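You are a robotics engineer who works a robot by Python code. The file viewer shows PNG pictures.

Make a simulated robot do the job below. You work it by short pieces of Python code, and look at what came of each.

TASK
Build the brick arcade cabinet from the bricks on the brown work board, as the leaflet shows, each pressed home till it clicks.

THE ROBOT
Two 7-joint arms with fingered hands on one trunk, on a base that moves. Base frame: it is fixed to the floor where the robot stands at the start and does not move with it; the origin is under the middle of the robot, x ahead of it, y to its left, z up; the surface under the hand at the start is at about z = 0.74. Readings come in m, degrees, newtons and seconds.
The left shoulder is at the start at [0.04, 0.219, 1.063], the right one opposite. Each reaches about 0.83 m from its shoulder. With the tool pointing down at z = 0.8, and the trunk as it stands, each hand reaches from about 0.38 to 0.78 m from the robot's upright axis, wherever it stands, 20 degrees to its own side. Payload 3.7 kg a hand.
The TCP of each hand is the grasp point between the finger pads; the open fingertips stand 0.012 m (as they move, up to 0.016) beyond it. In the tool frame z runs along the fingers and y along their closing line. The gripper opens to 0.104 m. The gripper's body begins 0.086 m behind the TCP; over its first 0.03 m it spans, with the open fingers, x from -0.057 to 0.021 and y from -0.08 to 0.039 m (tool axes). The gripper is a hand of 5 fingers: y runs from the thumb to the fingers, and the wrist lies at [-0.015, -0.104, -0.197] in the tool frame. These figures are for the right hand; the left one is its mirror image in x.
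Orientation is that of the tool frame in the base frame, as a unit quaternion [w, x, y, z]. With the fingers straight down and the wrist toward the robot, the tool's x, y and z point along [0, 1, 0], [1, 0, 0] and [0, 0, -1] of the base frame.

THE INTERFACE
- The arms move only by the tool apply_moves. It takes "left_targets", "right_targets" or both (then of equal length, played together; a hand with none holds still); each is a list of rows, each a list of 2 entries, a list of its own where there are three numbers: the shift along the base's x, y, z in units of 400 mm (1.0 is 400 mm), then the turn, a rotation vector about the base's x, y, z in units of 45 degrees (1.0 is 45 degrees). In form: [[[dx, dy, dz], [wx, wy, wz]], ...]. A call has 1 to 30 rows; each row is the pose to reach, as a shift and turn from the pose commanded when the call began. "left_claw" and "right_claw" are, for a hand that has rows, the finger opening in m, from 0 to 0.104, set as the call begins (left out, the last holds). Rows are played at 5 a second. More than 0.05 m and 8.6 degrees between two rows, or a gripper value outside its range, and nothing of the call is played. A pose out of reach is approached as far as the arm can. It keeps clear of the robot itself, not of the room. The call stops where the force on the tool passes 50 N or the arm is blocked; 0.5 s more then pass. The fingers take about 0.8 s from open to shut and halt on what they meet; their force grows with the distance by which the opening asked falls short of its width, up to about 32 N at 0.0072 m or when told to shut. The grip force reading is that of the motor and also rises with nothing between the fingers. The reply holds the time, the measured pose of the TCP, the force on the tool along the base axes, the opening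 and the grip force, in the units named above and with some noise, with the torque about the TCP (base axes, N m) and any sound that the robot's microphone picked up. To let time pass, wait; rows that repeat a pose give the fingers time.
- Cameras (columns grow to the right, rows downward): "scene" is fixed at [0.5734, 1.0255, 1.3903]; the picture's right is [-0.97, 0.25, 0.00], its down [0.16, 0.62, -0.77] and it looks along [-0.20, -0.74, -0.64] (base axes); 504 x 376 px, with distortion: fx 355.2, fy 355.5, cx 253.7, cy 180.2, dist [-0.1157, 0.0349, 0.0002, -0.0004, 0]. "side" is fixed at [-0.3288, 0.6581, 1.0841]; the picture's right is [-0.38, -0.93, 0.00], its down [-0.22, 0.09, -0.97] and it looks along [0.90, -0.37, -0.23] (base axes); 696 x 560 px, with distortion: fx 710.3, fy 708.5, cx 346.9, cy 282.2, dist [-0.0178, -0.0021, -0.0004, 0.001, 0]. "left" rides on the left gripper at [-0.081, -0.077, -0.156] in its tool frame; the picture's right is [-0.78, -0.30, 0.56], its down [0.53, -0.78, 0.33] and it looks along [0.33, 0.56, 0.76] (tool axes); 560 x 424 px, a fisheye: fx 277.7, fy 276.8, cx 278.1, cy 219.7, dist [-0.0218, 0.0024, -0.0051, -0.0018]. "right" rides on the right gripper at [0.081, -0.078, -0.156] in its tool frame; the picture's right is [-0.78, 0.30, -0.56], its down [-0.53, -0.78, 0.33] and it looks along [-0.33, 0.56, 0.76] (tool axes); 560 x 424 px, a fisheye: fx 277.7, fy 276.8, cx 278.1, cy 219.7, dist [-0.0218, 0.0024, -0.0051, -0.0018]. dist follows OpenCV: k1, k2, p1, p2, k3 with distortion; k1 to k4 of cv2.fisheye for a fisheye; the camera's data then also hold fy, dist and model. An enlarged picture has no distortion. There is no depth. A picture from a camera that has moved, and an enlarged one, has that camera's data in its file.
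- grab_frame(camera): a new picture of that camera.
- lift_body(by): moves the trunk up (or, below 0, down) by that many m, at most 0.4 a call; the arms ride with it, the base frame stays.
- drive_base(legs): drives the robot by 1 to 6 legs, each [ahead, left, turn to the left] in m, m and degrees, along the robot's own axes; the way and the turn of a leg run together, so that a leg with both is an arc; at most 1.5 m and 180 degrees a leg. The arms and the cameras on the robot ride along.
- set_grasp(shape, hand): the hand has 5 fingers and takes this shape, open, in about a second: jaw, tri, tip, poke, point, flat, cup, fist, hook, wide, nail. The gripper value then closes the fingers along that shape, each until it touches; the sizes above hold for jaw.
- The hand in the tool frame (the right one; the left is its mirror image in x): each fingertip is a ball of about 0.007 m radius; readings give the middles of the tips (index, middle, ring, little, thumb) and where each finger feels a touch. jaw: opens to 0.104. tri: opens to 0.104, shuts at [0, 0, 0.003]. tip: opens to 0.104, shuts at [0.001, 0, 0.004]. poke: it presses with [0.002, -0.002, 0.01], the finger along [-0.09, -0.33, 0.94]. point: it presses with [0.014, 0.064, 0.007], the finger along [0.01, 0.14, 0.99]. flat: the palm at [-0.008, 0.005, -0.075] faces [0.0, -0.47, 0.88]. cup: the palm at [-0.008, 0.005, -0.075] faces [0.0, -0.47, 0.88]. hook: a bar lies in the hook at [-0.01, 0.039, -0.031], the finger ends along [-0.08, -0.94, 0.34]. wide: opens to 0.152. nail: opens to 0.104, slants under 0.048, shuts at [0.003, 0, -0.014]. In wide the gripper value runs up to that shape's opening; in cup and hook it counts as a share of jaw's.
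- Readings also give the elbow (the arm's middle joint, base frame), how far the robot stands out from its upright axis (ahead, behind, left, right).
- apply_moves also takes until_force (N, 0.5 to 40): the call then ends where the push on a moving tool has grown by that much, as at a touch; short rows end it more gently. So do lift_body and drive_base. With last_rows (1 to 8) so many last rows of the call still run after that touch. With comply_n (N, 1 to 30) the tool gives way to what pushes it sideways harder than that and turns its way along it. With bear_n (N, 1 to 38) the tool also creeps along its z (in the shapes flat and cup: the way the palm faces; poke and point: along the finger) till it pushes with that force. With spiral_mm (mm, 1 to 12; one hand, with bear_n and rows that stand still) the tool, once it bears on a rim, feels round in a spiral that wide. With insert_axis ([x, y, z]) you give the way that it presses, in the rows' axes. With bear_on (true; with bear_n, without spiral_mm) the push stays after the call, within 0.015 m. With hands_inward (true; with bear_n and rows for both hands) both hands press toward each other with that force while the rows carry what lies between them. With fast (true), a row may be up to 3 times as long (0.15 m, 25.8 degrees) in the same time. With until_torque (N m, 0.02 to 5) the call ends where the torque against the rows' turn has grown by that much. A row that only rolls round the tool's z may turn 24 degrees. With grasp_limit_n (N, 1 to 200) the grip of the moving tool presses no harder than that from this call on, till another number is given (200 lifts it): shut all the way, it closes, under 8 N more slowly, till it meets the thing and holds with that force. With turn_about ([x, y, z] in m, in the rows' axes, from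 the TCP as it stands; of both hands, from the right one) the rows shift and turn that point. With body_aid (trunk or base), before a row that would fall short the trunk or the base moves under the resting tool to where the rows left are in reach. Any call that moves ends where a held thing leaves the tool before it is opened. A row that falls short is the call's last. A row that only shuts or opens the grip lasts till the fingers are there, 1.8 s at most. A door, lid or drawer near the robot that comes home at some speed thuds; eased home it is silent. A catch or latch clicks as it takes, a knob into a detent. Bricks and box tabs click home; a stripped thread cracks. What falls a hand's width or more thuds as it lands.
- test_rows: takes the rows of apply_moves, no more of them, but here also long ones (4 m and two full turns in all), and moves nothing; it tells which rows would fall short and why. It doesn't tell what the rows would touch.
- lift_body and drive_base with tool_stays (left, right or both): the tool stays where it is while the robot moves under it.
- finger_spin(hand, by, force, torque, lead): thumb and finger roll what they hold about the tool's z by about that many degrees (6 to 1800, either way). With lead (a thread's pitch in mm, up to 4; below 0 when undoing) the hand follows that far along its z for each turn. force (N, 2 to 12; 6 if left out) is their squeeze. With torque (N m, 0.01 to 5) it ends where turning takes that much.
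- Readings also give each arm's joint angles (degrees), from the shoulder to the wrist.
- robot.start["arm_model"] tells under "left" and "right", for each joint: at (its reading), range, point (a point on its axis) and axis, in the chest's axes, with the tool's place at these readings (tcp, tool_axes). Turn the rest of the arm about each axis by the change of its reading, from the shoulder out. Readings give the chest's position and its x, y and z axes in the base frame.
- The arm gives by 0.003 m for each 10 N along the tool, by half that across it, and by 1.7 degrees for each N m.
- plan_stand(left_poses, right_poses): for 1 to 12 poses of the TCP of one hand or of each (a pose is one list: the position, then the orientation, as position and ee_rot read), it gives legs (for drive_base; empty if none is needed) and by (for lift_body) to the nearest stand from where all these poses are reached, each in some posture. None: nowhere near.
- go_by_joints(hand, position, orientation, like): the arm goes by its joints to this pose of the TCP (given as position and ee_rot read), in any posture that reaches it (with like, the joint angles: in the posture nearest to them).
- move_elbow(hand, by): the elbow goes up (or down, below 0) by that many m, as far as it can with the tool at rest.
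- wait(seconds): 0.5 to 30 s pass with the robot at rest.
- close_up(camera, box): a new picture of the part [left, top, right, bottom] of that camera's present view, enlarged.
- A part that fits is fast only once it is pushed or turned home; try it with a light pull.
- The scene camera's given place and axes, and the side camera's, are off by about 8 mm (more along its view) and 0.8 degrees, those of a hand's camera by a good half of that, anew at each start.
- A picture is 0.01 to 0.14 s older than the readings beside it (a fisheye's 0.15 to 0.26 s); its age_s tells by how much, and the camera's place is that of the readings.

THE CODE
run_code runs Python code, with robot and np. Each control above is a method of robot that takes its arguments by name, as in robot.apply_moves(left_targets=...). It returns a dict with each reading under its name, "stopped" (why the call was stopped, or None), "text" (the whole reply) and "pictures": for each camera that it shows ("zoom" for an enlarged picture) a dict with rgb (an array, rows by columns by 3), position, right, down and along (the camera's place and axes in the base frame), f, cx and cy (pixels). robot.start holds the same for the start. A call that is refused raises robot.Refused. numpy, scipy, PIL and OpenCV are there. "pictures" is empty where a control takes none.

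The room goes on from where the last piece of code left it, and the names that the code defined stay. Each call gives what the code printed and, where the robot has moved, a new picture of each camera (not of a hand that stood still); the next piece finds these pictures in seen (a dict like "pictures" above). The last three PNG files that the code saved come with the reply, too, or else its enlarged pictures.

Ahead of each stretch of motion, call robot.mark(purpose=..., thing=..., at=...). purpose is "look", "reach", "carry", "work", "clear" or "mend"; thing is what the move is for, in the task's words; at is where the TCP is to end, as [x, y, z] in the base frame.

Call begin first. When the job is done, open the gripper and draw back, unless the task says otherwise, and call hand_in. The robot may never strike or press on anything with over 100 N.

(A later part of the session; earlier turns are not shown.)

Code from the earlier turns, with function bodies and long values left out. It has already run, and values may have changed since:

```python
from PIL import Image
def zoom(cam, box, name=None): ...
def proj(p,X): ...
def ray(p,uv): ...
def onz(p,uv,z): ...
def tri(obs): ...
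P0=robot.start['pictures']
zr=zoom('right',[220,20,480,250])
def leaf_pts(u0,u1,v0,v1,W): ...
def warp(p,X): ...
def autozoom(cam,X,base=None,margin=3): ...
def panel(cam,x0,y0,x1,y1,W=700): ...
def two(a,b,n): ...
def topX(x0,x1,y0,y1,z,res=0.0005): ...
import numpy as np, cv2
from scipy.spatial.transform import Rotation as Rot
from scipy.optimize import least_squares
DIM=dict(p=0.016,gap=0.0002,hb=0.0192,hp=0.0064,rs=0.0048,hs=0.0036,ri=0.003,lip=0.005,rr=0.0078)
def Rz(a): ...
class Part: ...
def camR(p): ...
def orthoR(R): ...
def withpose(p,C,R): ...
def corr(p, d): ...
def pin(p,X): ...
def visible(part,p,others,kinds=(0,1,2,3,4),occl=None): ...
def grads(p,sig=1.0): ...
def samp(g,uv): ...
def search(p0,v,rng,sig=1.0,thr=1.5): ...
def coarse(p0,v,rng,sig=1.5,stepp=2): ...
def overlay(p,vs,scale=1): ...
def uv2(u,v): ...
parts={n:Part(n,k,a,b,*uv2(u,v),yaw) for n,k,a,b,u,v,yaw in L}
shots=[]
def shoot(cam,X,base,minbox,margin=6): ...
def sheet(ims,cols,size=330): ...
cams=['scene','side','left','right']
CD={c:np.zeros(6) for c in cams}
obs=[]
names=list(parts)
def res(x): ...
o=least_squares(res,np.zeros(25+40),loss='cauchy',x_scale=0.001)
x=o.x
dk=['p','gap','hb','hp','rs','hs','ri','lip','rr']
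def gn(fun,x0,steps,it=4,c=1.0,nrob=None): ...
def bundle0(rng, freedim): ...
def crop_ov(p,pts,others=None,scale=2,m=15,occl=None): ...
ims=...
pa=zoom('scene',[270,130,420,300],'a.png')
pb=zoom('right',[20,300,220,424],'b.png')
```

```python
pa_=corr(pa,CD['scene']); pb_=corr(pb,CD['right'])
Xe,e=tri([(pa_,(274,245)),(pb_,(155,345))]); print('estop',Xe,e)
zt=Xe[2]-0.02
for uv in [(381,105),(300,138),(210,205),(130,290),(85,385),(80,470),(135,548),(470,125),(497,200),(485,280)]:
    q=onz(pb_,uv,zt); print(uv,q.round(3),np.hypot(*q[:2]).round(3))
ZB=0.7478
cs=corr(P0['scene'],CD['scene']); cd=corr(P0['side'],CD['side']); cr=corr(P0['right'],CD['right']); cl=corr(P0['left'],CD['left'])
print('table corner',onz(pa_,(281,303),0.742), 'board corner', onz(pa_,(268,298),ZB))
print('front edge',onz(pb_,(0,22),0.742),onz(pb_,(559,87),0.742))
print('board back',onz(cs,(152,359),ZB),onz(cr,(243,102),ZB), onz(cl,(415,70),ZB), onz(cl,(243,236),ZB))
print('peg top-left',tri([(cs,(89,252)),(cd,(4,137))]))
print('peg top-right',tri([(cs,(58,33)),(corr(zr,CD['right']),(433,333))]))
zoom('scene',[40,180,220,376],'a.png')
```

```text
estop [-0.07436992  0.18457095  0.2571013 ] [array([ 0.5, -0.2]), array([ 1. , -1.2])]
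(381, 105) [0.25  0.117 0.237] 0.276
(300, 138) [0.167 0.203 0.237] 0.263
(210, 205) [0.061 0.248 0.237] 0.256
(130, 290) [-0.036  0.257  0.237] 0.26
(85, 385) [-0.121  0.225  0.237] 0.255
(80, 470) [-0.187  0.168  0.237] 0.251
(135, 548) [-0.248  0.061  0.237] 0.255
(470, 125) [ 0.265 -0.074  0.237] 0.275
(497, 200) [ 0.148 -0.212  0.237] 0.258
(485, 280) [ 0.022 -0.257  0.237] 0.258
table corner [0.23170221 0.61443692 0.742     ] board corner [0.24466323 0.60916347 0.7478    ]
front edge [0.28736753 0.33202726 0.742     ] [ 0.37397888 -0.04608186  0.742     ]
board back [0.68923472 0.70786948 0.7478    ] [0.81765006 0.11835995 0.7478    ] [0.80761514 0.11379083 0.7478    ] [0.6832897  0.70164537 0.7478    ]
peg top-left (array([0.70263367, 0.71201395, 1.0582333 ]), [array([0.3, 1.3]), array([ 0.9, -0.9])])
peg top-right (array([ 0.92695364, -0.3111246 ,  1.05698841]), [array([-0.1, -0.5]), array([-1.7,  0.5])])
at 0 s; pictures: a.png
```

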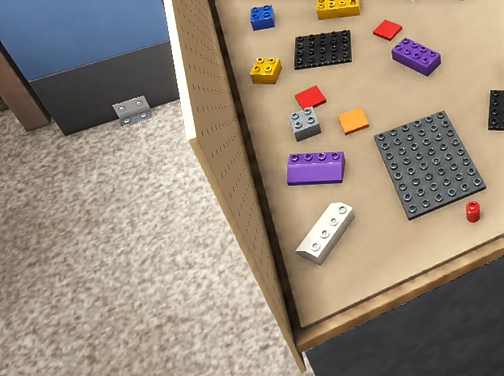

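```python
src2=r'''
AM=robot.start['arm_model']
def fk(q,hand='left',full=False):
    m=AM[hand]; R=np.eye(3); t=np.zeros(3); pts=[];axs=[]
    for i in range(7):
        a=np.array(m['axis'][i]); a=a/np.linalg.norm(a); p=np.array(m['point'][i])
        pts.append(R@p+t); axs.append(R@a)
        th=np.radians(q[i]-m['at'][i]); K=np.array([[0,-a[2],a[1]],[a[2],0,-a[0]],[-a[1],a[0],0]])
        Ri=np.eye(3)+np.sin(th)*K+(1-np.cos(th))*K@K
        t=R@(p-Ri@p)+t; R=R@Ri
    T=R@np.array(m['tcp'])+t; Rt=R@orthoR(np.array(m['tool_axes']).T)
    return (T,Rt,np.array(pts),np.array(axs)) if full else (T,Rt)
def ik(T,Rt,q0,hand='left',it=60,center=0.3):
    rg=np.array(AM[hand]['range']); q=np.array(q0,float); mid=rg.mean(1); half=(rg[:,1]-rg[:,0])/2
    for k in range(it):
        t,R,P,A=fk(q,hand,True)
        e=np.concatenate([T-t,0.2*Rot.from_matrix(Rt@R.T).as_rotvec()])
        J=np.vstack([np.cross(A,t-P).T,0.2*A.T])
        Ji=J.T@np.linalg.inv(J@J.T+1e-4*np.eye(6))
        u=(q-mid)/half; g=-center*u**3*(k<it-10)
        dq=Ji@e+(np.eye(7)-Ji@J)@g
        dq*=min(1,0.3/max(abs(dq).max(),1e-9))
        q=np.clip(q+np.degrees(dq),rg[:,0]+1,rg[:,1]-1)
    t,R,P,A=fk(q,hand,True)
    return q,np.linalg.norm(T-t)+0.2*np.linalg.norm(Rot.from_matrix(Rt@R.T).as_rotvec()),P
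R0=np.array([[0,1,0],[1,0,0],[0,0,-1.]])
def toolR(psi,tilt=0,lean=0):
    # psi: heading of tool y; tilt about tool y; lean about tool x
    return Rz(np.radians(psi))@R0@Rot.from_rotvec([0,np.radians(tilt),0]).as_matrix()@Rot.from_rotvec([np.radians(lean),0,0]).as_matrix()
def quat(R):
    x,y,z,w=Rot.from_matrix(R).as_quat(); return [w,x,y,z]
def qR(q): return Rot.from_quat([q[1],q[2],q[3],q[0]]).as_matrix()
TA=np.radians(12.4); FW=np.array([np.cos(TA),np.sin(TA),0]); LT=np.array([-np.sin(TA),np.cos(TA),0])
'''
open('km.py','w').write(src2); exec(src2)
print(fk(AM['left']['at']))
B=parts['base'].t
poses={n:(parts[n].t+[0,0,0.018],psi) for n,psi in dict(p3=-6.5,p2=42.3,p1=-47.9,b22=1.4,y22=73.2,blueA=0,grey=13,redA=21,k45=87,wslope=50.6,blueB=-3.5,rred=11,rgreen=11,w14=107,k44=-17,pslope=-11,y24=-4,orange=12,redB=47).items()}
poses['w14b']=(poses['w14'][0],-72.6); poses['k45b']=(poses['k45'][0],-93)
for nm,psi in(('A',11.4),('B+',101.4),('B-',-78.6)):
    poses[nm+'lo']=(B+[0,0,0.025],psi); poses[nm+'hi']=(B+[0,0,0.16],psi)
def evalstand(f,l,hd,zc,verbose=False):
    o=f*FW+l*LT+[0,0,zc]; Rb=Rz(np.radians(hd)); out={}
    rg=np.array(AM['left']['range'])
    for n,(T,psi) in poses.items():
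        q,e,P=ik(Rb.T@(T-o),Rb.T@toolR(psi),[30,40,-20,70,60,-60,10],it=40)
        out[n]=(round(e*1000),int(np.minimum(q-rg[:,0],rg[:,1]-q).min()),q.round().astype(int).tolist(),(Rb@P[3]+o).round(2).tolist(),round(np.linalg.norm(P[5]-P[1]),3))
    return out
for st in [(0.05,0.08,-10,1.06),(0.05,0.1,-20,1.06),(0.05,0.12,-30,1.10)]:
    print(st)
    for n,v in evalstand(*st).items(): print('  ',n,v)
```

```text
(array([0.3913, 0.4677, 0.0112]), array([[ 9.97472070e-04,  9.99998520e-01,  1.40178883e-03],
       [ 9.99993020e-01, -1.00251201e-03,  3.59927135e-03],
       [ 3.60067134e-03,  1.39818888e-03, -9.99992540e-01]]))
(0.05, 0.08, -10, 1.06)
   p3 (0, 10, [42, 36, -62, 133, 20, -104, 73], [0.32, 0.43, 0.87], np.float64(0.279))
   p2 (0, 3, [2, -14, -16, 134, -52, -112, 35], [0.12, 0.21, 0.76], np.float64(0.275))
   p1 (0, 37, [12, 74, -19, 106, 86, -54, -21], [0.2, 0.59, 0.97], np.float64(0.398))
   b22 (0, 45, [59, 29, -50, 67, 34, -69, 39], [0.38, 0.39, 0.93], np.float64(0.531))
   y22 (0, 17, [62, 15, -28, 43, -5, -98, 85], [0.4, 0.32, 0.93], np.float64(0.582))
   blueA (0, 28, [55, 30, -60, 97, 28, -87, 63], [0.37, 0.4, 0.91], np.float64(0.433))
   grey (0, 49, [44, 57, -37, 80, 44, -66, 37], [0.29, 0.53, 0.94], np.float64(0.494))
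   redA (0, 40, [46, 53, -42, 86, 35, -75, 53], [0.3, 0.51, 0.93], np.float64(0.474))
   k45 (1, 1, [48, 2, -3, 66, -36, -114, 82], [0.36, 0.27, 0.86], np.float64(0.534))
   wslope (0, 41, [44, 58, -30, 64, 32, -73, 56], [0.29, 0.53, 0.95], np.float64(0.539))
   blueB (0, 18, [-37, 24, 68, 126, 65, -85, -21], [-0.03, 0.47, 0.83], np.float64(0.314))
   rred (0, 43, [-17, 52, 40, 95, 53, -71, 1], [0.12, 0.56, 0.88], np.float64(0.443))
   rgreen (0, 28, [-29, 34, 60, 116, 53, -82, -6], [0.03, 0.5, 0.83], np.float64(0.36))
   w14 (136, 1, [35, -22, 11, 88, -79, -114, 85], [0.27, 0.15, 0.83], np.float64(0.466))
   k44 (0, 22, [-29, 40, 47, 122, 64, -79, -15], [0.04, 0.52, 0.85], np.float64(0.332))
   pslope (0, 55, [38, 59, -23, 65, 68, -60, -13], [0.27, 0.54, 0.94], np.float64(0.536))
   y24 (0, 38, [50, 45, -53, 101, 36, -76, 51], [0.33, 0.47, 0.92], np.float64(0.421))
   orange (0, 48, [32, 67, -33, 95, 46, -64, 44], [0.24, 0.57, 0.96], np.float64(0.441))
   redB (5, 1, [40, 41, -43, 111, 19, -114, 91], [0.31, 0.46, 0.88], np.float64(0.379))
   w14b (0, 36, [42, 55, -47, 108, 80, -64, -24], [0.29, 0.52, 0.93], np.float64(0.393))
   k45b (0, 24, [63, 37, -43, 45, 91, -91, -85], [0.37, 0.43, 0.95], np.float64(0.579))
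   Alo (0, 40, [-16, 64, 22, 103, 51, -66, 26], [0.14, 0.58, 0.93], np.float64(0.41))
   Ahi (0, 33, [-10, 75, 32, 105, 63, -82, 27], [0.17, 0.6, 0.99], np.float64(0.403))
   B+lo (9, 1, [41, 63, -39, 89, 38, -114, 119], [0.27, 0.55, 0.95], np.float64(0.462))
   B+hi (41, 1, [93, 71, -86, 91, 60, -114, 121], [0.28, 0.56, 1.07], np.float64(0.455))
   B-lo (0, 22, [34, 67, -21, 57, 103, -93, -90], [0.24, 0.57, 0.97], np.float64(0.555))
   B-hi (0, 12, [61, 74, -38, 60, 109, -103, -79], [0.25, 0.58, 1.03], np.float64(0.549))
(0.05, 0.1, -20, 1.06)
   p3 (0, 6, [36, 41, -56, 138, 18, -108, 78], [0.35, 0.43, 0.87], np.float64(0.258))
   p2 (0, 3, [-1, -15, -10, 139, -55, -112, 36], [0.12, 0.21, 0.76], np.float64(0.254))
   p1 (0, 30, [-20, 58, 26, 113, 76, -69, -22], [0.2, 0.57, 0.9], np.float64(0.37))
   b22 (0, 42, [53, 42, -46, 77, 34, -73, 46], [0.4, 0.42, 0.93], np.float64(0.502))
   y22 (0, 9, [52, 25, -18, 58, -8, -105, 83], [0.41, 0.34, 0.9], np.float64(0.552))
   blueA (0, 25, [50, 40, -55, 104, 28, -90, 68], [0.39, 0.41, 0.91], np.float64(0.407))
   grey (0, 53, [26, 72, -27, 89, 48, -62, 47], [0.3, 0.56, 0.97], np.float64(0.465))
   redA (0, 41, [32, 67, -34, 94, 39, -73, 62], [0.32, 0.54, 0.96], np.float64(0.444))
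   k45 (0, 1, [43, 2, 13, 76, -49, -114, 74], [0.36, 0.24, 0.84], np.float64(0.505))
   wslope (0, 44, [20, 75, -20, 74, 42, -70, 67], [0.29, 0.57, 0.98], np.float64(0.511))
   blueB (0, 15, [-41, 13, 80, 128, 68, -87, -25], [-0.02, 0.45, 0.83], np.float64(0.302))
   rred (0, 35, [-23, 40, 60, 100, 48, -80, -5], [0.14, 0.53, 0.84], np.float64(0.421))
   rgreen (0, 24, [-34, 23, 75, 119, 54, -85, -10], [0.04, 0.49, 0.82], np.float64(0.344))
   w14 (118, 1, [35, -22, 20, 95, -84, -114, 83], [0.28, 0.13, 0.83], np.float64(0.442))
   k44 (0, 17, [-35, 28, 62, 126, 64, -84, -18], [0.05, 0.5, 0.83], np.float64(0.312))
   pslope (0, 61, [7, 72, -2, 75, 75, -53, -6], [0.27, 0.57, 0.97], np.float64(0.508))
   y24 (0, 36, [42, 56, -47, 108, 36, -77, 58], [0.35, 0.49, 0.93], np.float64(0.392))
   orange (0, 41, [-9, 84, -4, 103, 50, -55, 59], [0.26, 0.59, 1.03], np.float64(0.413))
   redB (0, 1, [38, 55, -46, 118, 29, -114, 105], [0.35, 0.49, 0.92], np.float64(0.351))
   w14b (0, 29, [29, 66, -36, 115, 80, -59, -18], [0.31, 0.54, 0.95], np.float64(0.363))
   k45b (0, 28, [51, 53, -37, 60, 97, -87, -78], [0.38, 0.47, 0.95], np.float64(0.549))
   Alo (0, 34, [-22, 45, 46, 110, 43, -79, 15], [0.16, 0.54, 0.86], np.float64(0.385))
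   Ahi (0, 20, [-22, 61, 58, 112, 56, -94, 21], [0.2, 0.58, 0.93], np.float64(0.377))
   B+lo (0, 6, [23, 80, -31, 97, 53, -109, 131], [0.28, 0.58, 1.01], np.float64(0.433))
   B+hi (76, 1, [68, 85, -58, 100, 59, -114, 123], [0.29, 0.58, 1.06], np.float64(0.425))
   B-lo (0, 22, [-9, 69, 25, 67, 102, -93, -86], [0.24, 0.58, 0.95], np.float64(0.53))
   B-hi (0, 10, [-6, 79, 34, 70, 107, -105, -75], [0.26, 0.59, 1.01], np.float64(0.524))
(0.05, 0.12, -30, 1.1)
   p3 (0, 5, [11, 38, -38, 138, 3, -106, 69], [0.31, 0.43, 0.85], np.float64(0.256))
   p2 (0, 5, [-9, -12, -5, 139, -51, -108, 47], [0.11, 0.25, 0.79], np.float64(0.253))
   p1 (0, 28, [-28, 40, 41, 115, 68, -75, -29], [0.19, 0.53, 0.89], np.float64(0.361))
   b22 (0, 45, [39, 51, -37, 83, 32, -70, 51], [0.41, 0.43, 0.95], np.float64(0.485))
   y22 (0, 9, [39, 33, -8, 66, -7, -105, 86], [0.41, 0.35, 0.91], np.float64(0.534))
   blueA (0, 26, [35, 45, -43, 107, 21, -89, 70], [0.4, 0.41, 0.92], np.float64(0.395))
   grey (0, 50, [-15, 66, 15, 92, 41, -61, 46], [0.3, 0.56, 0.98], np.float64(0.452))
   redA (0, 45, [0, 78, -15, 98, 39, -64, 75], [0.34, 0.55, 1.03], np.float64(0.43))
   k45 (0, 2, [34, 8, 20, 82, -46, -113, 77], [0.36, 0.24, 0.85], np.float64(0.488))
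   wslope (0, 39, [-13, 58, 30, 78, 26, -75, 57], [0.29, 0.54, 0.94], np.float64(0.499))
   blueB (0, 18, [-42, -2, 86, 126, 67, -82, -34], [-0.01, 0.41, 0.86], np.float64(0.314))
   rred (0, 36, [-27, 28, 73, 101, 46, -78, -12], [0.15, 0.5, 0.86], np.float64(0.419))
   rgreen (0, 26, [-36, 10, 83, 118, 53, -80, -18], [0.05, 0.45, 0.85], np.float64(0.35))
   w14 (65, 1, [32, -22, 28, 98, -80, -114, 87], [0.26, 0.12, 0.86], np.float64(0.431))
   k44 (0, 18, [-38, 13, 70, 126, 62, -81, -27], [0.05, 0.46, 0.86], np.float64(0.315))
   pslope (0, 50, [-13, 53, 38, 79, 58, -65, -14], [0.27, 0.53, 0.92], np.float64(0.497))
   y24 (0, 32, [22, 64, -34, 111, 31, -73, 65], [0.37, 0.5, 0.97], np.float64(0.378))
   orange (0, 38, [-20, 46, 34, 106, 33, -73, 32], [0.23, 0.53, 0.9], np.float64(0.401))
   redB (0, 2, [12, 55, -23, 120, 20, -113, 104], [0.34, 0.49, 0.92], np.float64(0.339))
   w14b (0, 26, [6, 77, -25, 118, 78, -43, -14], [0.34, 0.55, 1.02], np.float64(0.351))
   k45b (0, 33, [28, 61, -19, 66, 98, -81, -78], [0.38, 0.49, 0.97], np.float64(0.533))
   Alo (0, 32, [-26, 30, 59, 111, 38, -79, 6], [0.16, 0.5, 0.86], np.float64(0.379))
   Ahi (0, 18, [-29, 46, 72, 117, 50, -96, 15], [0.2, 0.55, 0.92], np.float64(0.356))
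   B+lo (3, 1, [-25, 63, 24, 101, 36, -114, 124], [0.27, 0.56, 0.97], np.float64(0.42))
   B+hi (75, 1, [-53, 77, 62, 106, 55, -114, 125], [0.29, 0.59, 1.06], np.float64(0.398))
   B-lo (0, 18, [-26, 56, 51, 71, 92, -97, -88], [0.25, 0.56, 0.95], np.float64(0.521))
   B-hi (0, 4, [-28, 64, 67, 76, 96, -111, -74], [0.27, 0.58, 0.99], np.float64(0.504))
at 0 s; pictures: none, as the robot has not moved
```

```python
poses={n:(parts[n].t+[0,0,0.018],psi) for n,psi in dict(p3=-6.5,p2=42.3,b22=1.4,y22=73.2,blueA=0,k45=-92.8,wslope=50.6,blueB=-3.5,w14=-72.6,pslope=-11,redB=-42).items()}
poses['k45x']=(poses['k45'][0],-2.8); poses['k45+']=(poses['k45'][0],87.2)
for nm,psi in(('A',11.4),('B+',101.4),('B-',-78.6)):
    poses[nm+'lo']=(B+[0,0,0.025],psi); poses[nm+'hi']=(B+[0,0,0.16],psi)
print(list(poses))
for hd in(0,-12,-24):
  for l in(0,0.06,0.12):
    for zc in(1.12,1.18):
        r=evalstand(0.05,l,hd,zc)
        print(hd,l,zc,' '.join('%4s'%(v[1] if v[0]==0 else 'x%d'%v[0]) for v in r.values()),'maxreach',max(v[4] for k,v in r.items()))
```

```text
['p3', 'p2', 'b22', 'y22', 'blueA', 'k45', 'wslope', 'blueB', 'w14', 'pslope', 'redB', 'k45x', 'k45+', 'Alo', 'Ahi', 'B+lo', 'B+hi', 'B-lo', 'B-hi']
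0 0 1.12   14    7   44   x1   38  x20   25   37   47   26   50   55   11   60   53    9   x8  x17    6 maxreach 0.611
0 0 1.18   22   18   39  x23   45  x38  x15   38   53  x10   57   60   21   67   55   19    1  x37   x1 maxreach 0.611
0 0.06 1.12   20    9   35  x18   37  x17   38   27   49   41   49   52   11   53   46    5  x27   20   13 maxreach 0.608
0 0.06 1.18   28   17   30  x37   36  x35   22   34   54   26   56   53   22   60   48   15  x49   x4   16 maxreach 0.611
0 0.12 1.12   19    8   25  x34   30  x20   45   18   51   48   51   50   16   48   41    4  x63   25   18 maxreach 0.611
0 0.12 1.18   30   15   x4  x55   27  x39   33   26   51   37   58   47   x9   54   43   12  x32   28   22 maxreach 0.611
-12 0 1.12    6    5   52   24   36   23   45   31   37   45   42   52    6   49   34   11    4   15    8 maxreach 0.605
-12 0 1.18   14   14   57   34   43   12   33   33   44   33   49   59   15   47   41   15    9  x41   12 maxreach 0.611
-12 0.06 1.12   12    9   51   23   33   26   50   26   38   56   40   52    6   46   35    1  x11   23   16 maxreach 0.586
-12 0.06 1.18   20   16   49   25   40   21   45   31   45   47   47   59   14   44   41   10    2   24   20 maxreach 0.605
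-12 0.12 1.12   16    8   46   27   32   29   44   16   41   61   40   49    6   40   33  x32  x27   29   22 maxreach 0.6
-12 0.12 1.18   27   14   41  x37   40   20   52   24   48   54   47   55   14   47   35    8  x16   30   26 maxreach 0.611
-24 0 1.12  x16  x19   54   17   30   26   54   25   30   53   36   44   x7   41   24    8  x26   15    2 maxreach 0.596
-24 0 1.18    8    8   60   27   37   28   44   28   37   43   40   51   11   44   31   15   x2   x2    8 maxreach 0.611
-24 0.06 1.12    4    3   50   15   31   30   57   26   30   58   33   43    3   41   24    6  x30   19    6 maxreach 0.561
-24 0.06 1.18   13   12   56   25   38   31   56   27   37   56   40   50   11   43   31    9    1   24   12 maxreach 0.58
-24 0.12 1.12   12    8   47   15   28   32   50   18   32   60   32   44    5   35   24    3  x17   25   12 maxreach 0.559
-24 0.12 1.18   20   14   54   25   36   34   53   22   39   64   39   51   11   41   30    3    8   29   18 maxreach 0.579
at 0 s; pictures: none, as the robot has not moved
```

```python
for i in range(2):
    r=robot.grab_frame(camera='left'); print(list(r.keys()), r['text'], r['pictures']['left']['position'], r['pictures']['left']['along'])
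print(robot.mark(purpose='reach',thing='first purple 2x4 brick (stand for the whole build)',at=[0.525,0.44,1.16]))
r=robot.drive_base(legs=[[0.02,0.081,-14]]); print(r['text'])
r=robot.lift_body(by=0.09); print(r['text'])
```

```text
['stopped', 'text', 'taken', 'pictures'] taken [0.3164 0.3911 1.226 ] [ 0.5557  0.3327 -0.7619]
['stopped', 'text', 'taken', 'pictures'] taken [0.3164 0.3911 1.226 ] [ 0.5557  0.3327 -0.7619]
{'pictures': {}}
clock: 1.9
left_position: [0.5271, 0.4398, 1.0704]
left_ee_rot: [0.0, 0.789, 0.614, 0.0]
left_force: [-1.1, 0.2, 0.1]
left_wrist_torque: [0.03, 0.03, 0.0]
left_grip_width: 0.1034
left_gripper_force: 0.1
left_shape: jaw
left_fingertips: [[-0.0057, 0.0579, 0.0026], [0.0103, 0.0589, 0.0044], [0.0282, 0.0597, 0.0002], [0.0433, 0.0572, -0.0187], [0.0006, -0.0583, 0.0021]]
left_joint angles: [16.2, 97.0, 17.9, 101.3, 95.9, -85.8, 13.4]
left_elbow: [0.2052, 0.5838, 1.1102]
right_position: [0.448, -0.0004, 0.9705]
right_ee_rot: [0.0, 0.789, 0.615, -0.001]
right_force: [0.3, -0.5, -0.4]
right_wrist_torque: [-0.01, 0.0, 0.0]
right_grip_width: 0.1035
right_gripper_force: 0.0
right_shape: jaw
right_fingertips: [[0.0056, 0.0579, 0.0033], [-0.0109, 0.0591, 0.0031], [-0.0277, 0.059, 0.0004], [-0.043, 0.0565, -0.0189], [-0.0001, -0.0595, 0.0019]]
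right_joint angles: [96.8, 14.0, -76.1, 111.8, -115.8, 105.3, -89.3]
right_elbow: [0.3017, -0.2777, 1.1011]
trunk travel left (down, up): [-0.3, 0.171]
robot x, y, heading: [0.0266, 0.0802, -14.2]
stands out: [0.501, 0.399, 0.597, 0.336]
chest position: [0.0317, 0.0801, 1.0615]
chest axes: [[0.9697, -0.2445, -0.0009], [0.2445, 0.9697, -0.0021], [0.0014, 0.0019, 1.0]]
clock: 3.6
left_position: [0.5271, 0.4407, 1.158]
left_ee_rot: [0.0, 0.789, 0.614, 0.0]
left_force: [1.0, -0.1, 0.2]
left_wrist_torque: [0.0, -0.01, 0.0]
left_grip_width: 0.1034
left_gripper_force: 0.0
left_shape: jaw
left_fingertips: [[-0.0057, 0.0579, 0.0026], [0.0103, 0.0589, 0.0044], [0.0282, 0.0597, 0.0002], [0.0433, 0.0572, -0.0187], [0.0006, -0.0583, 0.0021]]
left_joint angles: [16.9, 96.6, 17.2, 101.6, 95.6, -85.9, 13.5]
left_elbow: [0.2047, 0.5889, 1.1977]
right_position: [0.4496, -0.0005, 1.0584]
right_ee_rot: [-0.001, 0.789, 0.614, -0.003]
right_force: [0.6, 0.0, -0.6]
right_wrist_torque: [0.0, -0.03, -0.02]
right_grip_width: 0.1035
right_gripper_force: 0.1
right_shape: jaw
right_fingertips: [[0.0056, 0.0579, 0.0033], [-0.0109, 0.0591, 0.0031], [-0.0277, 0.059, 0.0004], [-0.043, 0.0565, -0.0189], [-0.0001, -0.0595, 0.0019]]
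right_joint angles: [96.6, 14.0, -76.2, 112.0, -115.9, 105.3, -89.2]
right_elbow: [0.2961, -0.2729, 1.1935]
trunk travel left (down, up): [-0.39, 0.081]
robot x, y, heading: [0.0266, 0.0802, -14.2]
stands out: [0.502, 0.35, 0.598, 0.336]
chest position: [0.0306, 0.0803, 1.1535]
chest axes: [[0.9696, -0.2445, -0.0017], [0.2445, 0.9696, -0.0024], [0.0022, 0.0019, 1.0]]
at 4 s; pictures: scene, right, left, side
```

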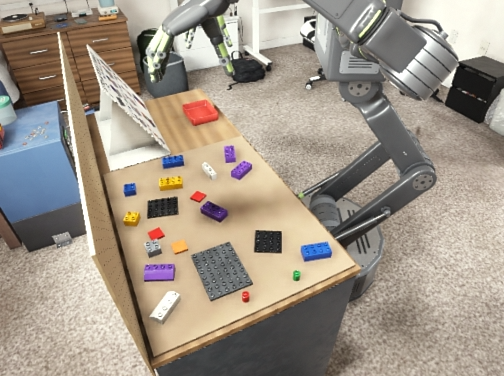

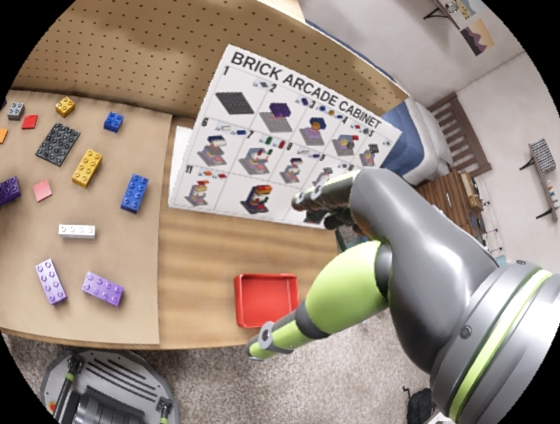

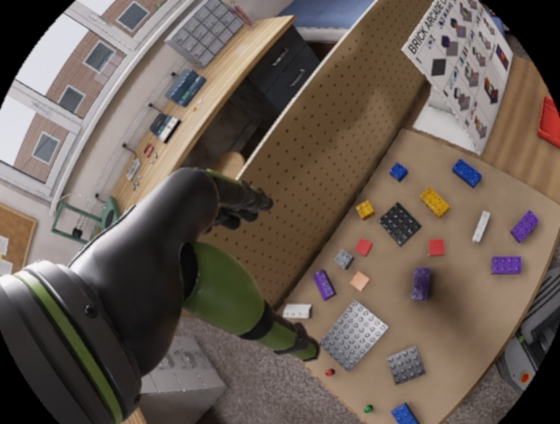

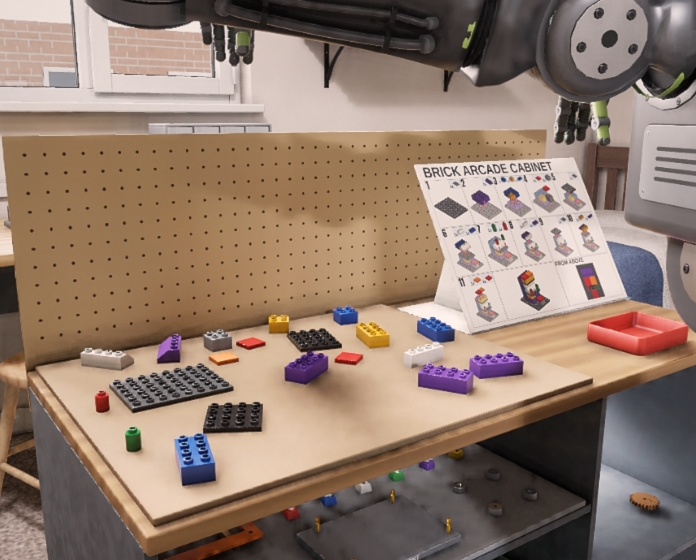

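```python
src3=r'''
from scipy.interpolate import CubicSpline, PchipInterpolator
from scipy.spatial.transform import Slerp
ST={}
def upd(r):
    for k,v in r.items():
        if k not in('pictures','text'): ST[k]=v
    ST['T']=np.array(ST['left_position'],float); ST['R']=qR(ST['left_ee_rot'])
    return r
def psi_of(R): return np.degrees(np.arctan2(R[1,1],R[0,1]))
def brief(r):
    known=('clock','left_','right_','trunk travel','robot x','stands out','chest ')
    extra=[l for l in r['text'].split('\n') if not l.startswith(known)]
    z=qR(r['left_ee_rot'])[:,2]
    print('t',r['clock'],'T',r['left_position'],'psi %.1f z'%psi_of(qR(r['left_ee_rot'])),np.round(z[:2],3),'F',r['left_force'],'M',r['left_wrist_torque'],'w',r['left_grip_width'],'g',r['left_gripper_force'],'q',np.round(r['left_joint angles']).astype(int).tolist(),'stop',r['stopped'],extra,[ (k,r[k]) for k in r if k.startswith('left_') and k not in STD])
STD=['left_position','left_ee_rot','left_force','left_wrist_torque','left_grip_width','left_gripper_force','left_shape','left_fingertips','left_joint angles','left_elbow']
def mkrows(way,R1=None,vmax=0.04,wmax=7.0,rot=(0.0,1.0),nmin=2,T0=None,Rs=None):
    # smooth path through way points (robot frame), eased at both ends
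    T0=ST['T'] if T0 is None else T0; Rs=ST['R'] if Rs is None else Rs
    W=np.vstack([T0]+[np.asarray(w,float) for w in way]); d=np.r_[0,np.cumsum(np.maximum(np.linalg.norm(np.diff(W,axis=0),axis=1),1e-5)**0.8)]
    sp=PchipInterpolator(d/d[-1],W); u=np.linspace(0,1,400); P=sp(u); L=np.r_[0,np.cumsum(np.linalg.norm(np.diff(P,axis=0),axis=1)+1e-9)]
    rv=np.zeros(3) if R1 is None else Rot.from_matrix(R1@Rs.T).as_rotvec()
    for n in range(nmin,31):
        t=np.arange(1,n+1)/n; a=min(0.5,max(0.2,2.5/n))
        s=np.where(t<a,t*t/(2*a),np.where(t>1-a,1-a-(1-t)**2/(2*a),t-a/2))/(1-a)
        X=np.stack([np.interp(s*L[-1],L,P[:,k]) for k in range(3)],1)-T0
        g=np.clip((s-rot[0])/(rot[1]-rot[0]),0,1); V=g[:,None]*rv
        dx=np.linalg.norm(np.diff(np.vstack([np.zeros(3),X]),axis=0),axis=1).max(); dv=np.degrees(np.linalg.norm(np.diff(np.vstack([np.zeros(3),V]),axis=0),axis=1).max())
        if dx<=vmax and dv<=wmax: break
    return [[(x/0.4).tolist(),(np.degrees(v)/45).tolist()] for x,v in zip(X,V)]
LOG=[]
def play(rows,**kw):
    r=upd(robot.apply_moves(left_targets=rows,**kw)); brief(r); LOG.append({k:v for k,v in r.items() if k!='pictures'}); return r
def test(rows):
    r=robot.test_rows(left_targets=rows); print(len(rows),'rows:',r['text']); return r
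MOUNT={}
def base_pic(cam):
    return robot.grab_frame(camera=cam)['pictures'][cam]
def fitcam(ps,d0,plist,rngs=(12,8,5,3,2.5),occl=None,others=None,prior=(0.01,0.02)):
    # ps: zoom pictures of one camera pose; the parts stay fixed
    d=d0.copy(); others=others or list(parts.values())
    for rng in rngs:
        Js=[];rs=[];ws=[]
        for p0,pl in zip(ps,plist):
            p=corr(p0,d)
            for pt in pl:
                v=visible(pt,p,others,kinds=(0,1,4) if rng>5 else (0,1,2,3,4),occl=occl)
                if len(v['uv'])<10: continue
                off,g,ok=search(p0,v,rng); X=pt.world(v['P'])
                J=np.stack([((pin(corr(p0,d+np.eye(6)[k]*1e-5),X)-v['uv'])*v['n']).sum(1)/1e-5 for k in range(6)],1)
                Js.append(J[ok]);rs.append(off[ok]);ws.append(np.array([1,0.7,0.4,0.4,0.4])[v['K']][ok])
        J=np.vstack(Js);r=np.concatenate(rs);wk=np.concatenate(ws); x=np.zeros(6); Pr=np.diag(1/np.repeat(prior,3)**2)
        for _ in range(8):
            e=r-J@x; w=wk**2/(1+(e/max(0.7,rng/5))**2); x=np.linalg.solve(J.T@(J*w[:,None])+Pr,J.T@(w*r)-Pr@(d-d0))
        d=d+x
    return d,np.median(abs(e)),len(r)
'''
open('mv.py','w').write(src3); exec(src3)
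upd(r)
stations=[]
def station(pn,d0=None,mb=80,cam='left',rngs=(12,8,5,3,2.5),occl=None):
    d0=CD[cam] if d0 is None else d0
    b=corr(base_pic(cam),d0); ps=[];pl=[]
    for n in pn:
        p=shoot(cam,parts[n].corners(),b,mb,10)
        if p is not None: ps.append(p); pl.append([parts[n]])
    d,med,n=fitcam(ps,d0,pl,rngs,occl=occl)
    print(cam,'corr',np.round(d*1000,1),'med',round(med,2),n)
    return dict(cam=cam,rep={k:ps[0][k] for k in('position','right','down','along')},d=d,T=ST['T'].copy(),R=ST['R'].copy(),q=ST['left_joint angles']),ps,pl
s1,ps,pl=station(['base','wslope','y22','b22','blueA','p3','p2','p1','k44','y24','grey'])
stations.append(dict(cam='left',rep={k:P0['left'][k] for k in('position','right','down','along')},d=CD['left'].copy(),T=np.array(robot.start['left_position']),R=qR(robot.start['left_ee_rot'])))
stations.append(s1)
s1r,_,_=station(['y22','b22','blueA','p3','p2','w14','y24','k45'],cam='right')
print(CD['left']*1000, CD['right']*1000)
tgt=parts['p3'].t+[0,0,0.07]
rows=mkrows([[0.46,0.23,0.90],tgt],toolR(-6.5)); test(rows)
```

```text
left corr [-0.4 -1.5 -2.1 -3.5  0.5 -6.4] med 0.45 4967
right corr [-3.  -1.  -2.2 -7.5 -6.6  4.8] med 0.34 2843
[ 0.61760486 -2.1875665  -1.31602984 -3.28662527  0.61927431 -5.92405154] [-3.89575971 -1.12125359 -1.2832178  -6.45355388 -6.52808015  6.72474841]
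15 rows: every row is in reach
left fingertips at the last pose, as now bent (base frame): [[0.486, 0.115, 0.819], [0.489, 0.132, 0.817], [0.492, 0.148, 0.821], [0.491, 0.164, 0.84], [0.37, 0.134, 0.82]]
at 4 s; pictures: scene, side, 131_zoom.png, 132_zoom.png, 133_zoom.png
```

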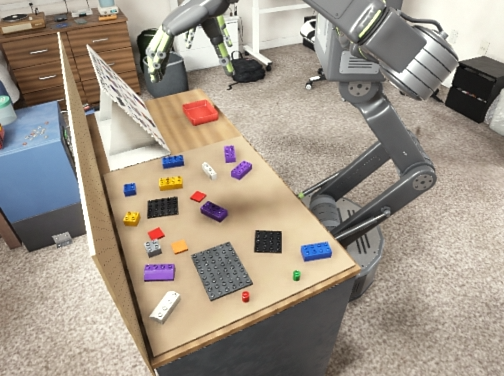

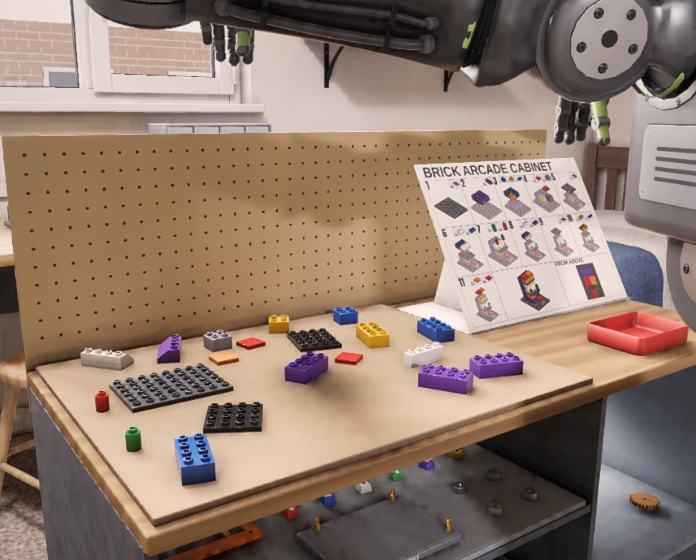

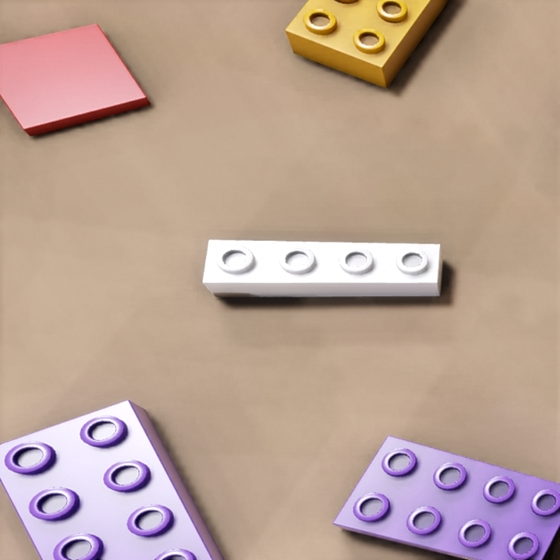

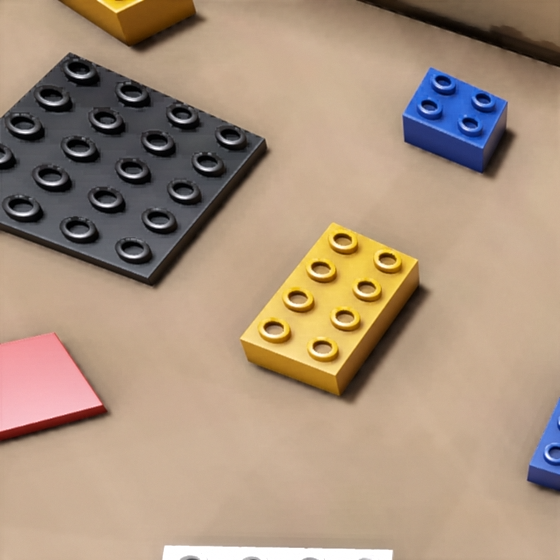

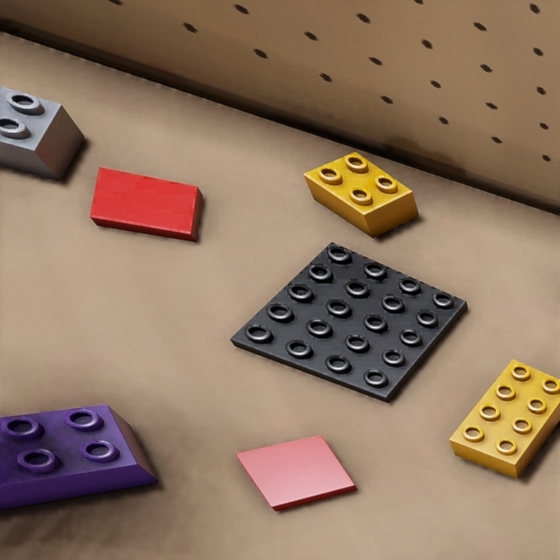

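```python
robot.mark(purpose='reach',thing='first purple 2x4 brick',at=(parts['p3'].t+[0,0,0.019]).round(4).tolist())
r=upd(robot.set_grasp(shape='tri',hand='left')); print(r['left_fingertips'])
rows=mkrows([[0.46,0.23,0.90],parts['p3'].t+[0,0,0.06]],toolR(-6.5))
r=play(rows,left_claw=0.048); print(r['left_fingertips'], r['chest position'], r['left_elbow'])
s2,ps,pl=station(['p3','p2','w14','blueA','redB','y24','b22'])
stations.append(s2)
a=zoom('left',[200,130,400,380]); b=zoom('side',[400,220,600,420])
Image.fromarray(sheet([overlay(a,[visible(parts[n],corr(a,s2['d']),parts.values()) for n in('p3','p2')]),b['rgb']],2,600)).save('a.png')
```

```text
[[-0.0087, 0.0588, 0.0031], [0.0091, 0.0591, 0.004], [0.0248, -0.0074, -0.0517], [0.0359, -0.0096, -0.0542], [0.0006, -0.0583, 0.0021]]
t 8.8 T [0.4303, 0.1258, 0.8089] psi -6.5 z [-0.006  0.   ] F [0.1, -0.7, 0.8] M [0.0, 0.03, -0.03] w 0.0474 g 0.0 q [20, 35, -48, 133, 7, -100, 63] stop None ["left joints allow a turn about the tool's z of: [260.0, -20.0]"] []
[[-0.0078, 0.0303, 0.0046], [0.0093, 0.0316, 0.0042], [0.0246, -0.0069, -0.0549], [0.0361, -0.0086, -0.0622], [0.0004, -0.032, 0.0033]] [0.0319, 0.0795, 1.1501] [0.2657, 0.4207, 0.9031]
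left corr [ 0.5 -1.6 -0.2 -5.5  0.3 -4.5] med 0.43 1014
at 9 s; pictures: scene, left, side, a.png
```

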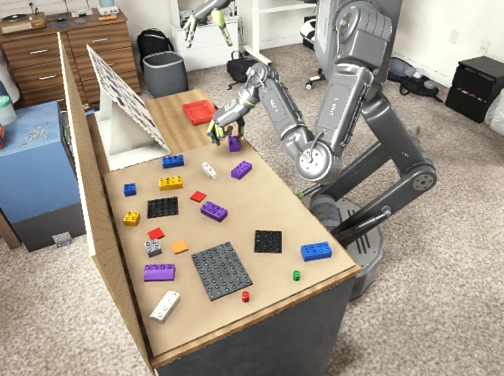

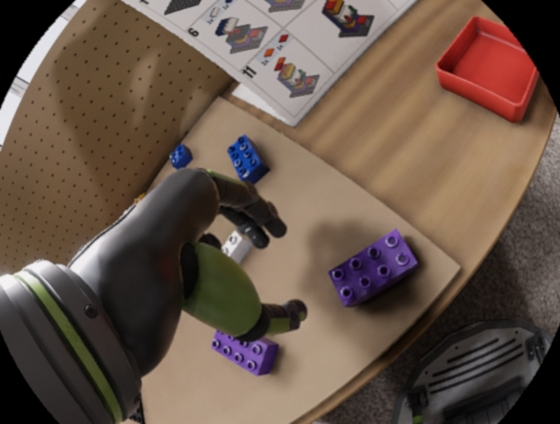

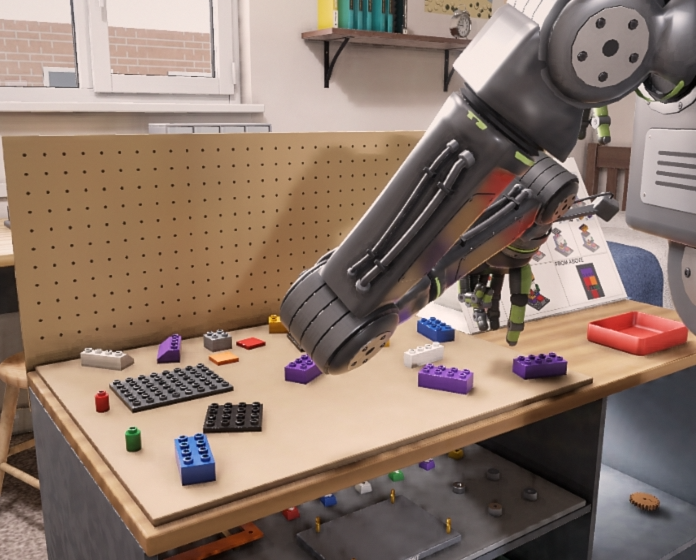

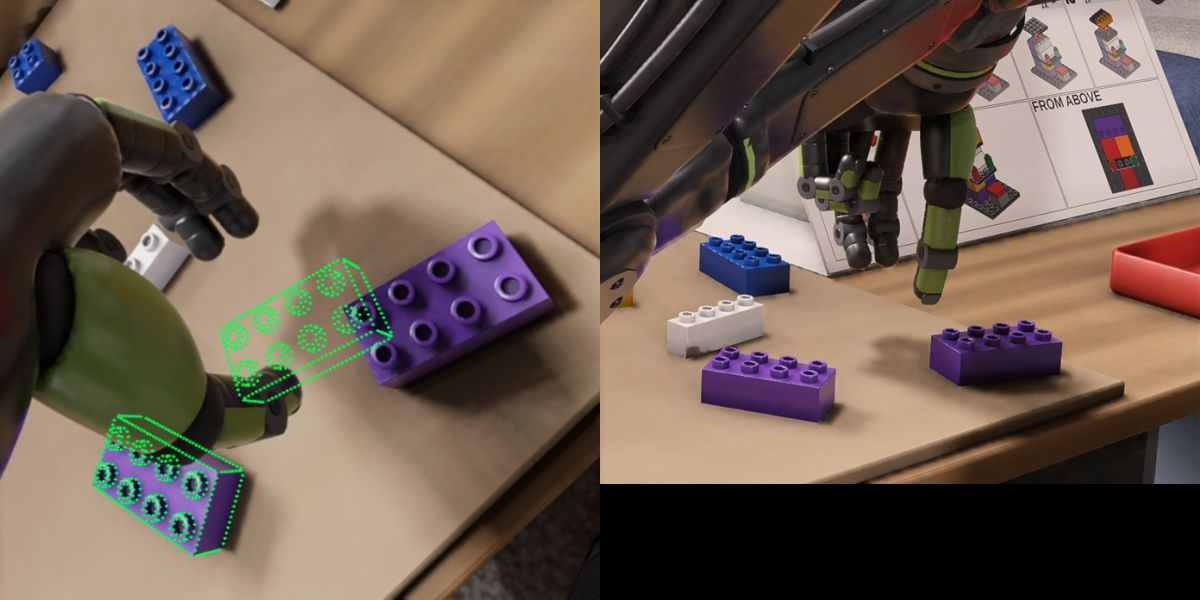

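```python
src4=r'''
def fitpart(pt,views,dof='plane',rngs=(12,8,5,3,2.5),others=None,prior=None,verbose=True):
    # views: list of (raw zoom, corrected zoom, occl or None). dof: plane (x,y,yaw), xyzyaw or full
    others=list(parts.values()) if others is None else others
    idx={'plane':[0,1,5],'xyzyaw':[0,1,2,5],'full':[0,1,2,3,4,5],'xyz':[0,1,2],'xy':[0,1]}[dof]
    if pt.kind=='round': idx=[i for i in idx if i!=5]
    pr=np.array(prior if prior is not None else [0.02]*3+[0.3]*3)[idx]; tot=np.zeros(len(idx))
    for rng in rngs:
        Js=[];rs=[];ws=[];c=pt.world(np.array([0,0,pt.h()/2]))
        for p0,p,oc in views:
            v=visible(pt,p,others,kinds=(0,1,4) if rng>5 else (0,1,2,3,4),occl=oc)
            if len(v['uv'])<8: continue
            off,g,ok=search(p0,v,rng); X=pt.world(v['P']); cols=[]
            for k in idx:
                dX=np.eye(3)[k]*1e-5 if k<3 else np.cross(np.eye(3)[k-3]*1e-5,X-c)
                cols.append(((pin(p,X+dX)-v['uv'])*v['n']).sum(1)/1e-5)
            Js.append(np.stack(cols,1)[ok]);rs.append(off[ok]);ws.append(np.array([1,0.7,0.4,0.4,0.4])[v['K']][ok])
        J=np.vstack(Js);r=np.concatenate(rs);wk=np.concatenate(ws); x=np.zeros(len(idx)); Pr=np.diag(9/pr**2)
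        for _ in range(8):
            e=r-J@x; w=wk**2/(1+(e/max(0.7,rng/5))**2); x=np.linalg.solve(J.T@(J*w[:,None])+Pr,J.T@(w*r)-Pr@tot)
        tot+=x; f=np.zeros(6); f[idx]=x; dR=Rot.from_rotvec(f[3:]).as_matrix()
        pt.t=c+dR@(pt.t-c)+f[:3]; pt.R=dR@pt.R
    if verbose: print(pt.name,np.round(pt.t,4),'yaw %.2f'%pt.yaw,'tilt',np.round(np.degrees(pt.R[:2,2]),1),'med %.2f n %d in %.2f'%(np.median(abs(e)),len(r),np.mean(abs(e)<1)))
    return np.median(abs(e))
def findpart(pt,p0,p,rng=60,yaws=(0,),occl=None,others=(),stepp=3):
    best=None; R_,t_=pt.R.copy(),pt.t.copy()
    for y in yaws:
        pt.R=Rz(np.radians(y))@R_; v=visible(pt,p,others,kinds=(0,1,4),occl=occl)
        sh,sc=coarse(p0,v,rng,sig=2.0,stepp=stepp)
        if best is None or sc>best[0]: best=(sc,y,sh)
    sc,y,sh=best; pt.R=Rz(np.radians(y))@R_; c=t_+[0,0,pt.h()]
    pt.t=onz(p,pin(p,c)+sh,c[2])-[0,0,pt.h()]
    return best
def tiny():
    Image.fromarray(np.zeros((8,8,3),np.uint8)).save('z.png')
import copy
def checkparts(cam,pn,mb=None):
    b=corr(P0[cam],CD[cam]); mb=mb or {'scene':84,'side':116}[cam]
    for n in pn:
        p0=shoot(cam,parts[n].corners(),b,mb,10); q=copy.deepcopy(parts[n])
        m=fitpart(q,[(p0,corr(p0,CD[cam]),None)],others=[o for k,o in parts.items() if k!=n],verbose=False,rngs=(8,5,3))
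        print(n,np.round((q.t-parts[n].t)[:2]*1000,1),round(q.yaw-parts[n].yaw,1),'med %.2f'%m,end=' | ')
    print()
'''
open('fp.py','w').write(src4); exec(src4)
old=parts['p3'].t.copy()
a_=corr(a,s2['d']); pt=parts['p3']
pt.t=onz(a_,(410,270),ZB+0.019)-[0,0,0.019]; pt.t[2]=ZB
print(findpart(pt,a,a_,30,yaws=range(-12,13,3)))
pl_=shoot('left',pt.corners(),corr(base_pic('left'),s2['d']),80,10); ps_=shoot('side',pt.corners(),cd,116,10)
fitpart(pt,[(pl_,corr(pl_,s2['d']),None),(ps_,corr(ps_,CD['side']),None)])
print('moved',pt.t-old)
checkparts('scene',[n for n in parts if n!='p3'])
Image.fromarray(sheet([crop_ov(corr(pl_,s2['d']),[pt]),crop_ov(corr(ps_,CD['side']),[pt])],2,450)).save('a.png')
```

```text
(np.float64(3.013863132086532), 0, array([-3, 12]))
p3 [0.407  0.0753 0.7478] yaw 85.08 tilt [0. 0.] med 0.45 n 707 in 0.85
moved [-2.34706565e-02 -5.32897297e-02  1.35632695e-05]
base [0.1 0.1] 0.0 med 0.31 | wslope [0.1 0.1] -0.0 med 0.20 | pslope [-0.  -0.1] 0.1 med 0.20 | grey [0. 0.] 0.0 med 0.24 | redA [0.3 0.2] -0.2 med 0.30 | orange [-0.1 -0. ] -0.0 med 0.20 | y22 [0.  0.1] 0.5 med 0.37 | b22 [-0.1  0.2] 0.0 med 0.30 | k45 [-0.   0.2] 0.1 med 0.49 | y24 [0. 0.] 0.1 med 0.37 | blueA [0. 0.] 0.2 med 0.37 | redB [0.1 0. ] -0.1 med 0.23 | p1 [ 0. -0.] -0.1 med 0.30 | w14 [-0.1 -0.6] -0.1 med 0.25 | p2 [ 0.1 -0.1] 0.0 med 0.43 | k44 [0.1 0.1] 0.1 med 0.31 | blueB [-0.   0.1] 0.0 med 0.23 | rred [0.1 0.3] 0.0 med 0.32 | rgreen [0.1 0.2] 0.0 med 0.30 |
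at 9 s; pictures: a.png
```

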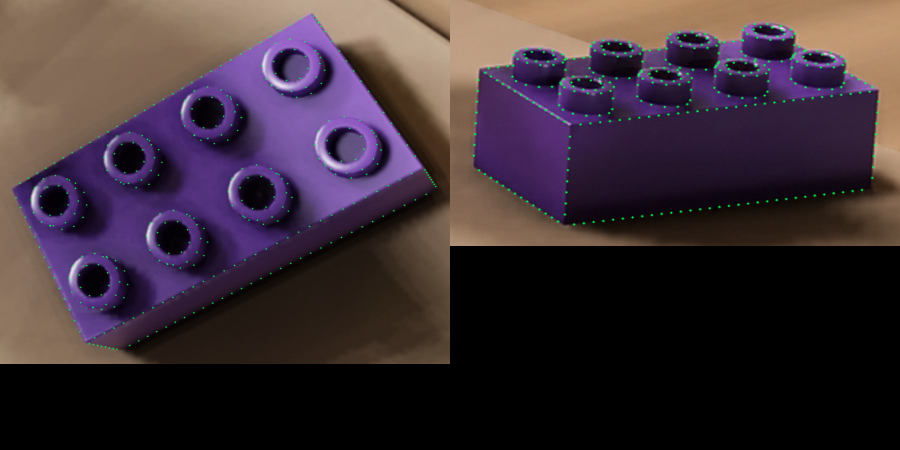

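```python
stations.pop()
s2,ps,pl=station(['p3','p2','blueA','b22'],d0=s2['d'])
stations.append(s2)
def tipsW(): return ST['T']+np.array(ST['left_fingertips'])@ST['R'].T
b=corr(base_pic('left'),s2['d'])
tw=tipsW()[[0,1,4]]
pz=shoot('left',tw,b,80,18)
def drawtips(p,im,tw,r=0.007,col=(255,0,0)):
    for t in tw:
        v=t-p['position']; D=np.linalg.norm(v); v/=D; a=np.cross(v,[0,0,1.]); a/=np.linalg.norm(a); bb=np.cross(v,a)
        for th in np.arange(0,6.28,0.2):
            u=pin(p,t+r*(np.cos(th)*a+np.sin(th)*bb)); cv2.circle(im,(int(u[0]*16),int(u[1]*16)),14,col,-1,cv2.LINE_AA,4)
    return im
im=drawtips(corr(pz,s2['d']),pz['rgb'].copy(),tw)
pz2=shoot('side',tw,cd,116,18); im2=drawtips(corr(pz2,CD['side']),pz2['rgb'].copy(),tw)
pz3=shoot('scene',tw,cs,84,18); im3=drawtips(corr(pz3,CD['scene']),pz3['rgb'].copy(),tw)
Image.fromarray(np.hstack([im[:560],im2[:560]])).save('a.png')
# is the reported camera pose the TCP reading times a fixed mount?
for s_ in stations:
    print(np.round(s_['R'].T@(np.array(s_['rep']['position'])-s_['T']),4), np.round(camR(s_['rep'])@s_['R'],4).ravel())
```

```text
left corr [ 0.1 -1.4 -0.4 -4.6  1.7 -5.6] med 0.41 1170
[-0.0805 -0.0776 -0.1548] [-0.7765 -0.2966  0.5559  0.5347 -0.777   0.3321  0.3335  0.5552  0.7619]
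[-0.0821 -0.0754 -0.1573] [-0.777  -0.2966  0.5552  0.5346 -0.7767  0.3331  0.3324  0.5556  0.7621]
[-0.0824 -0.0778 -0.1557] [-0.7773 -0.2938  0.5563  0.5333 -0.7769  0.3347  0.3339  0.5568  0.7606]
at 9 s; pictures: a.png
```

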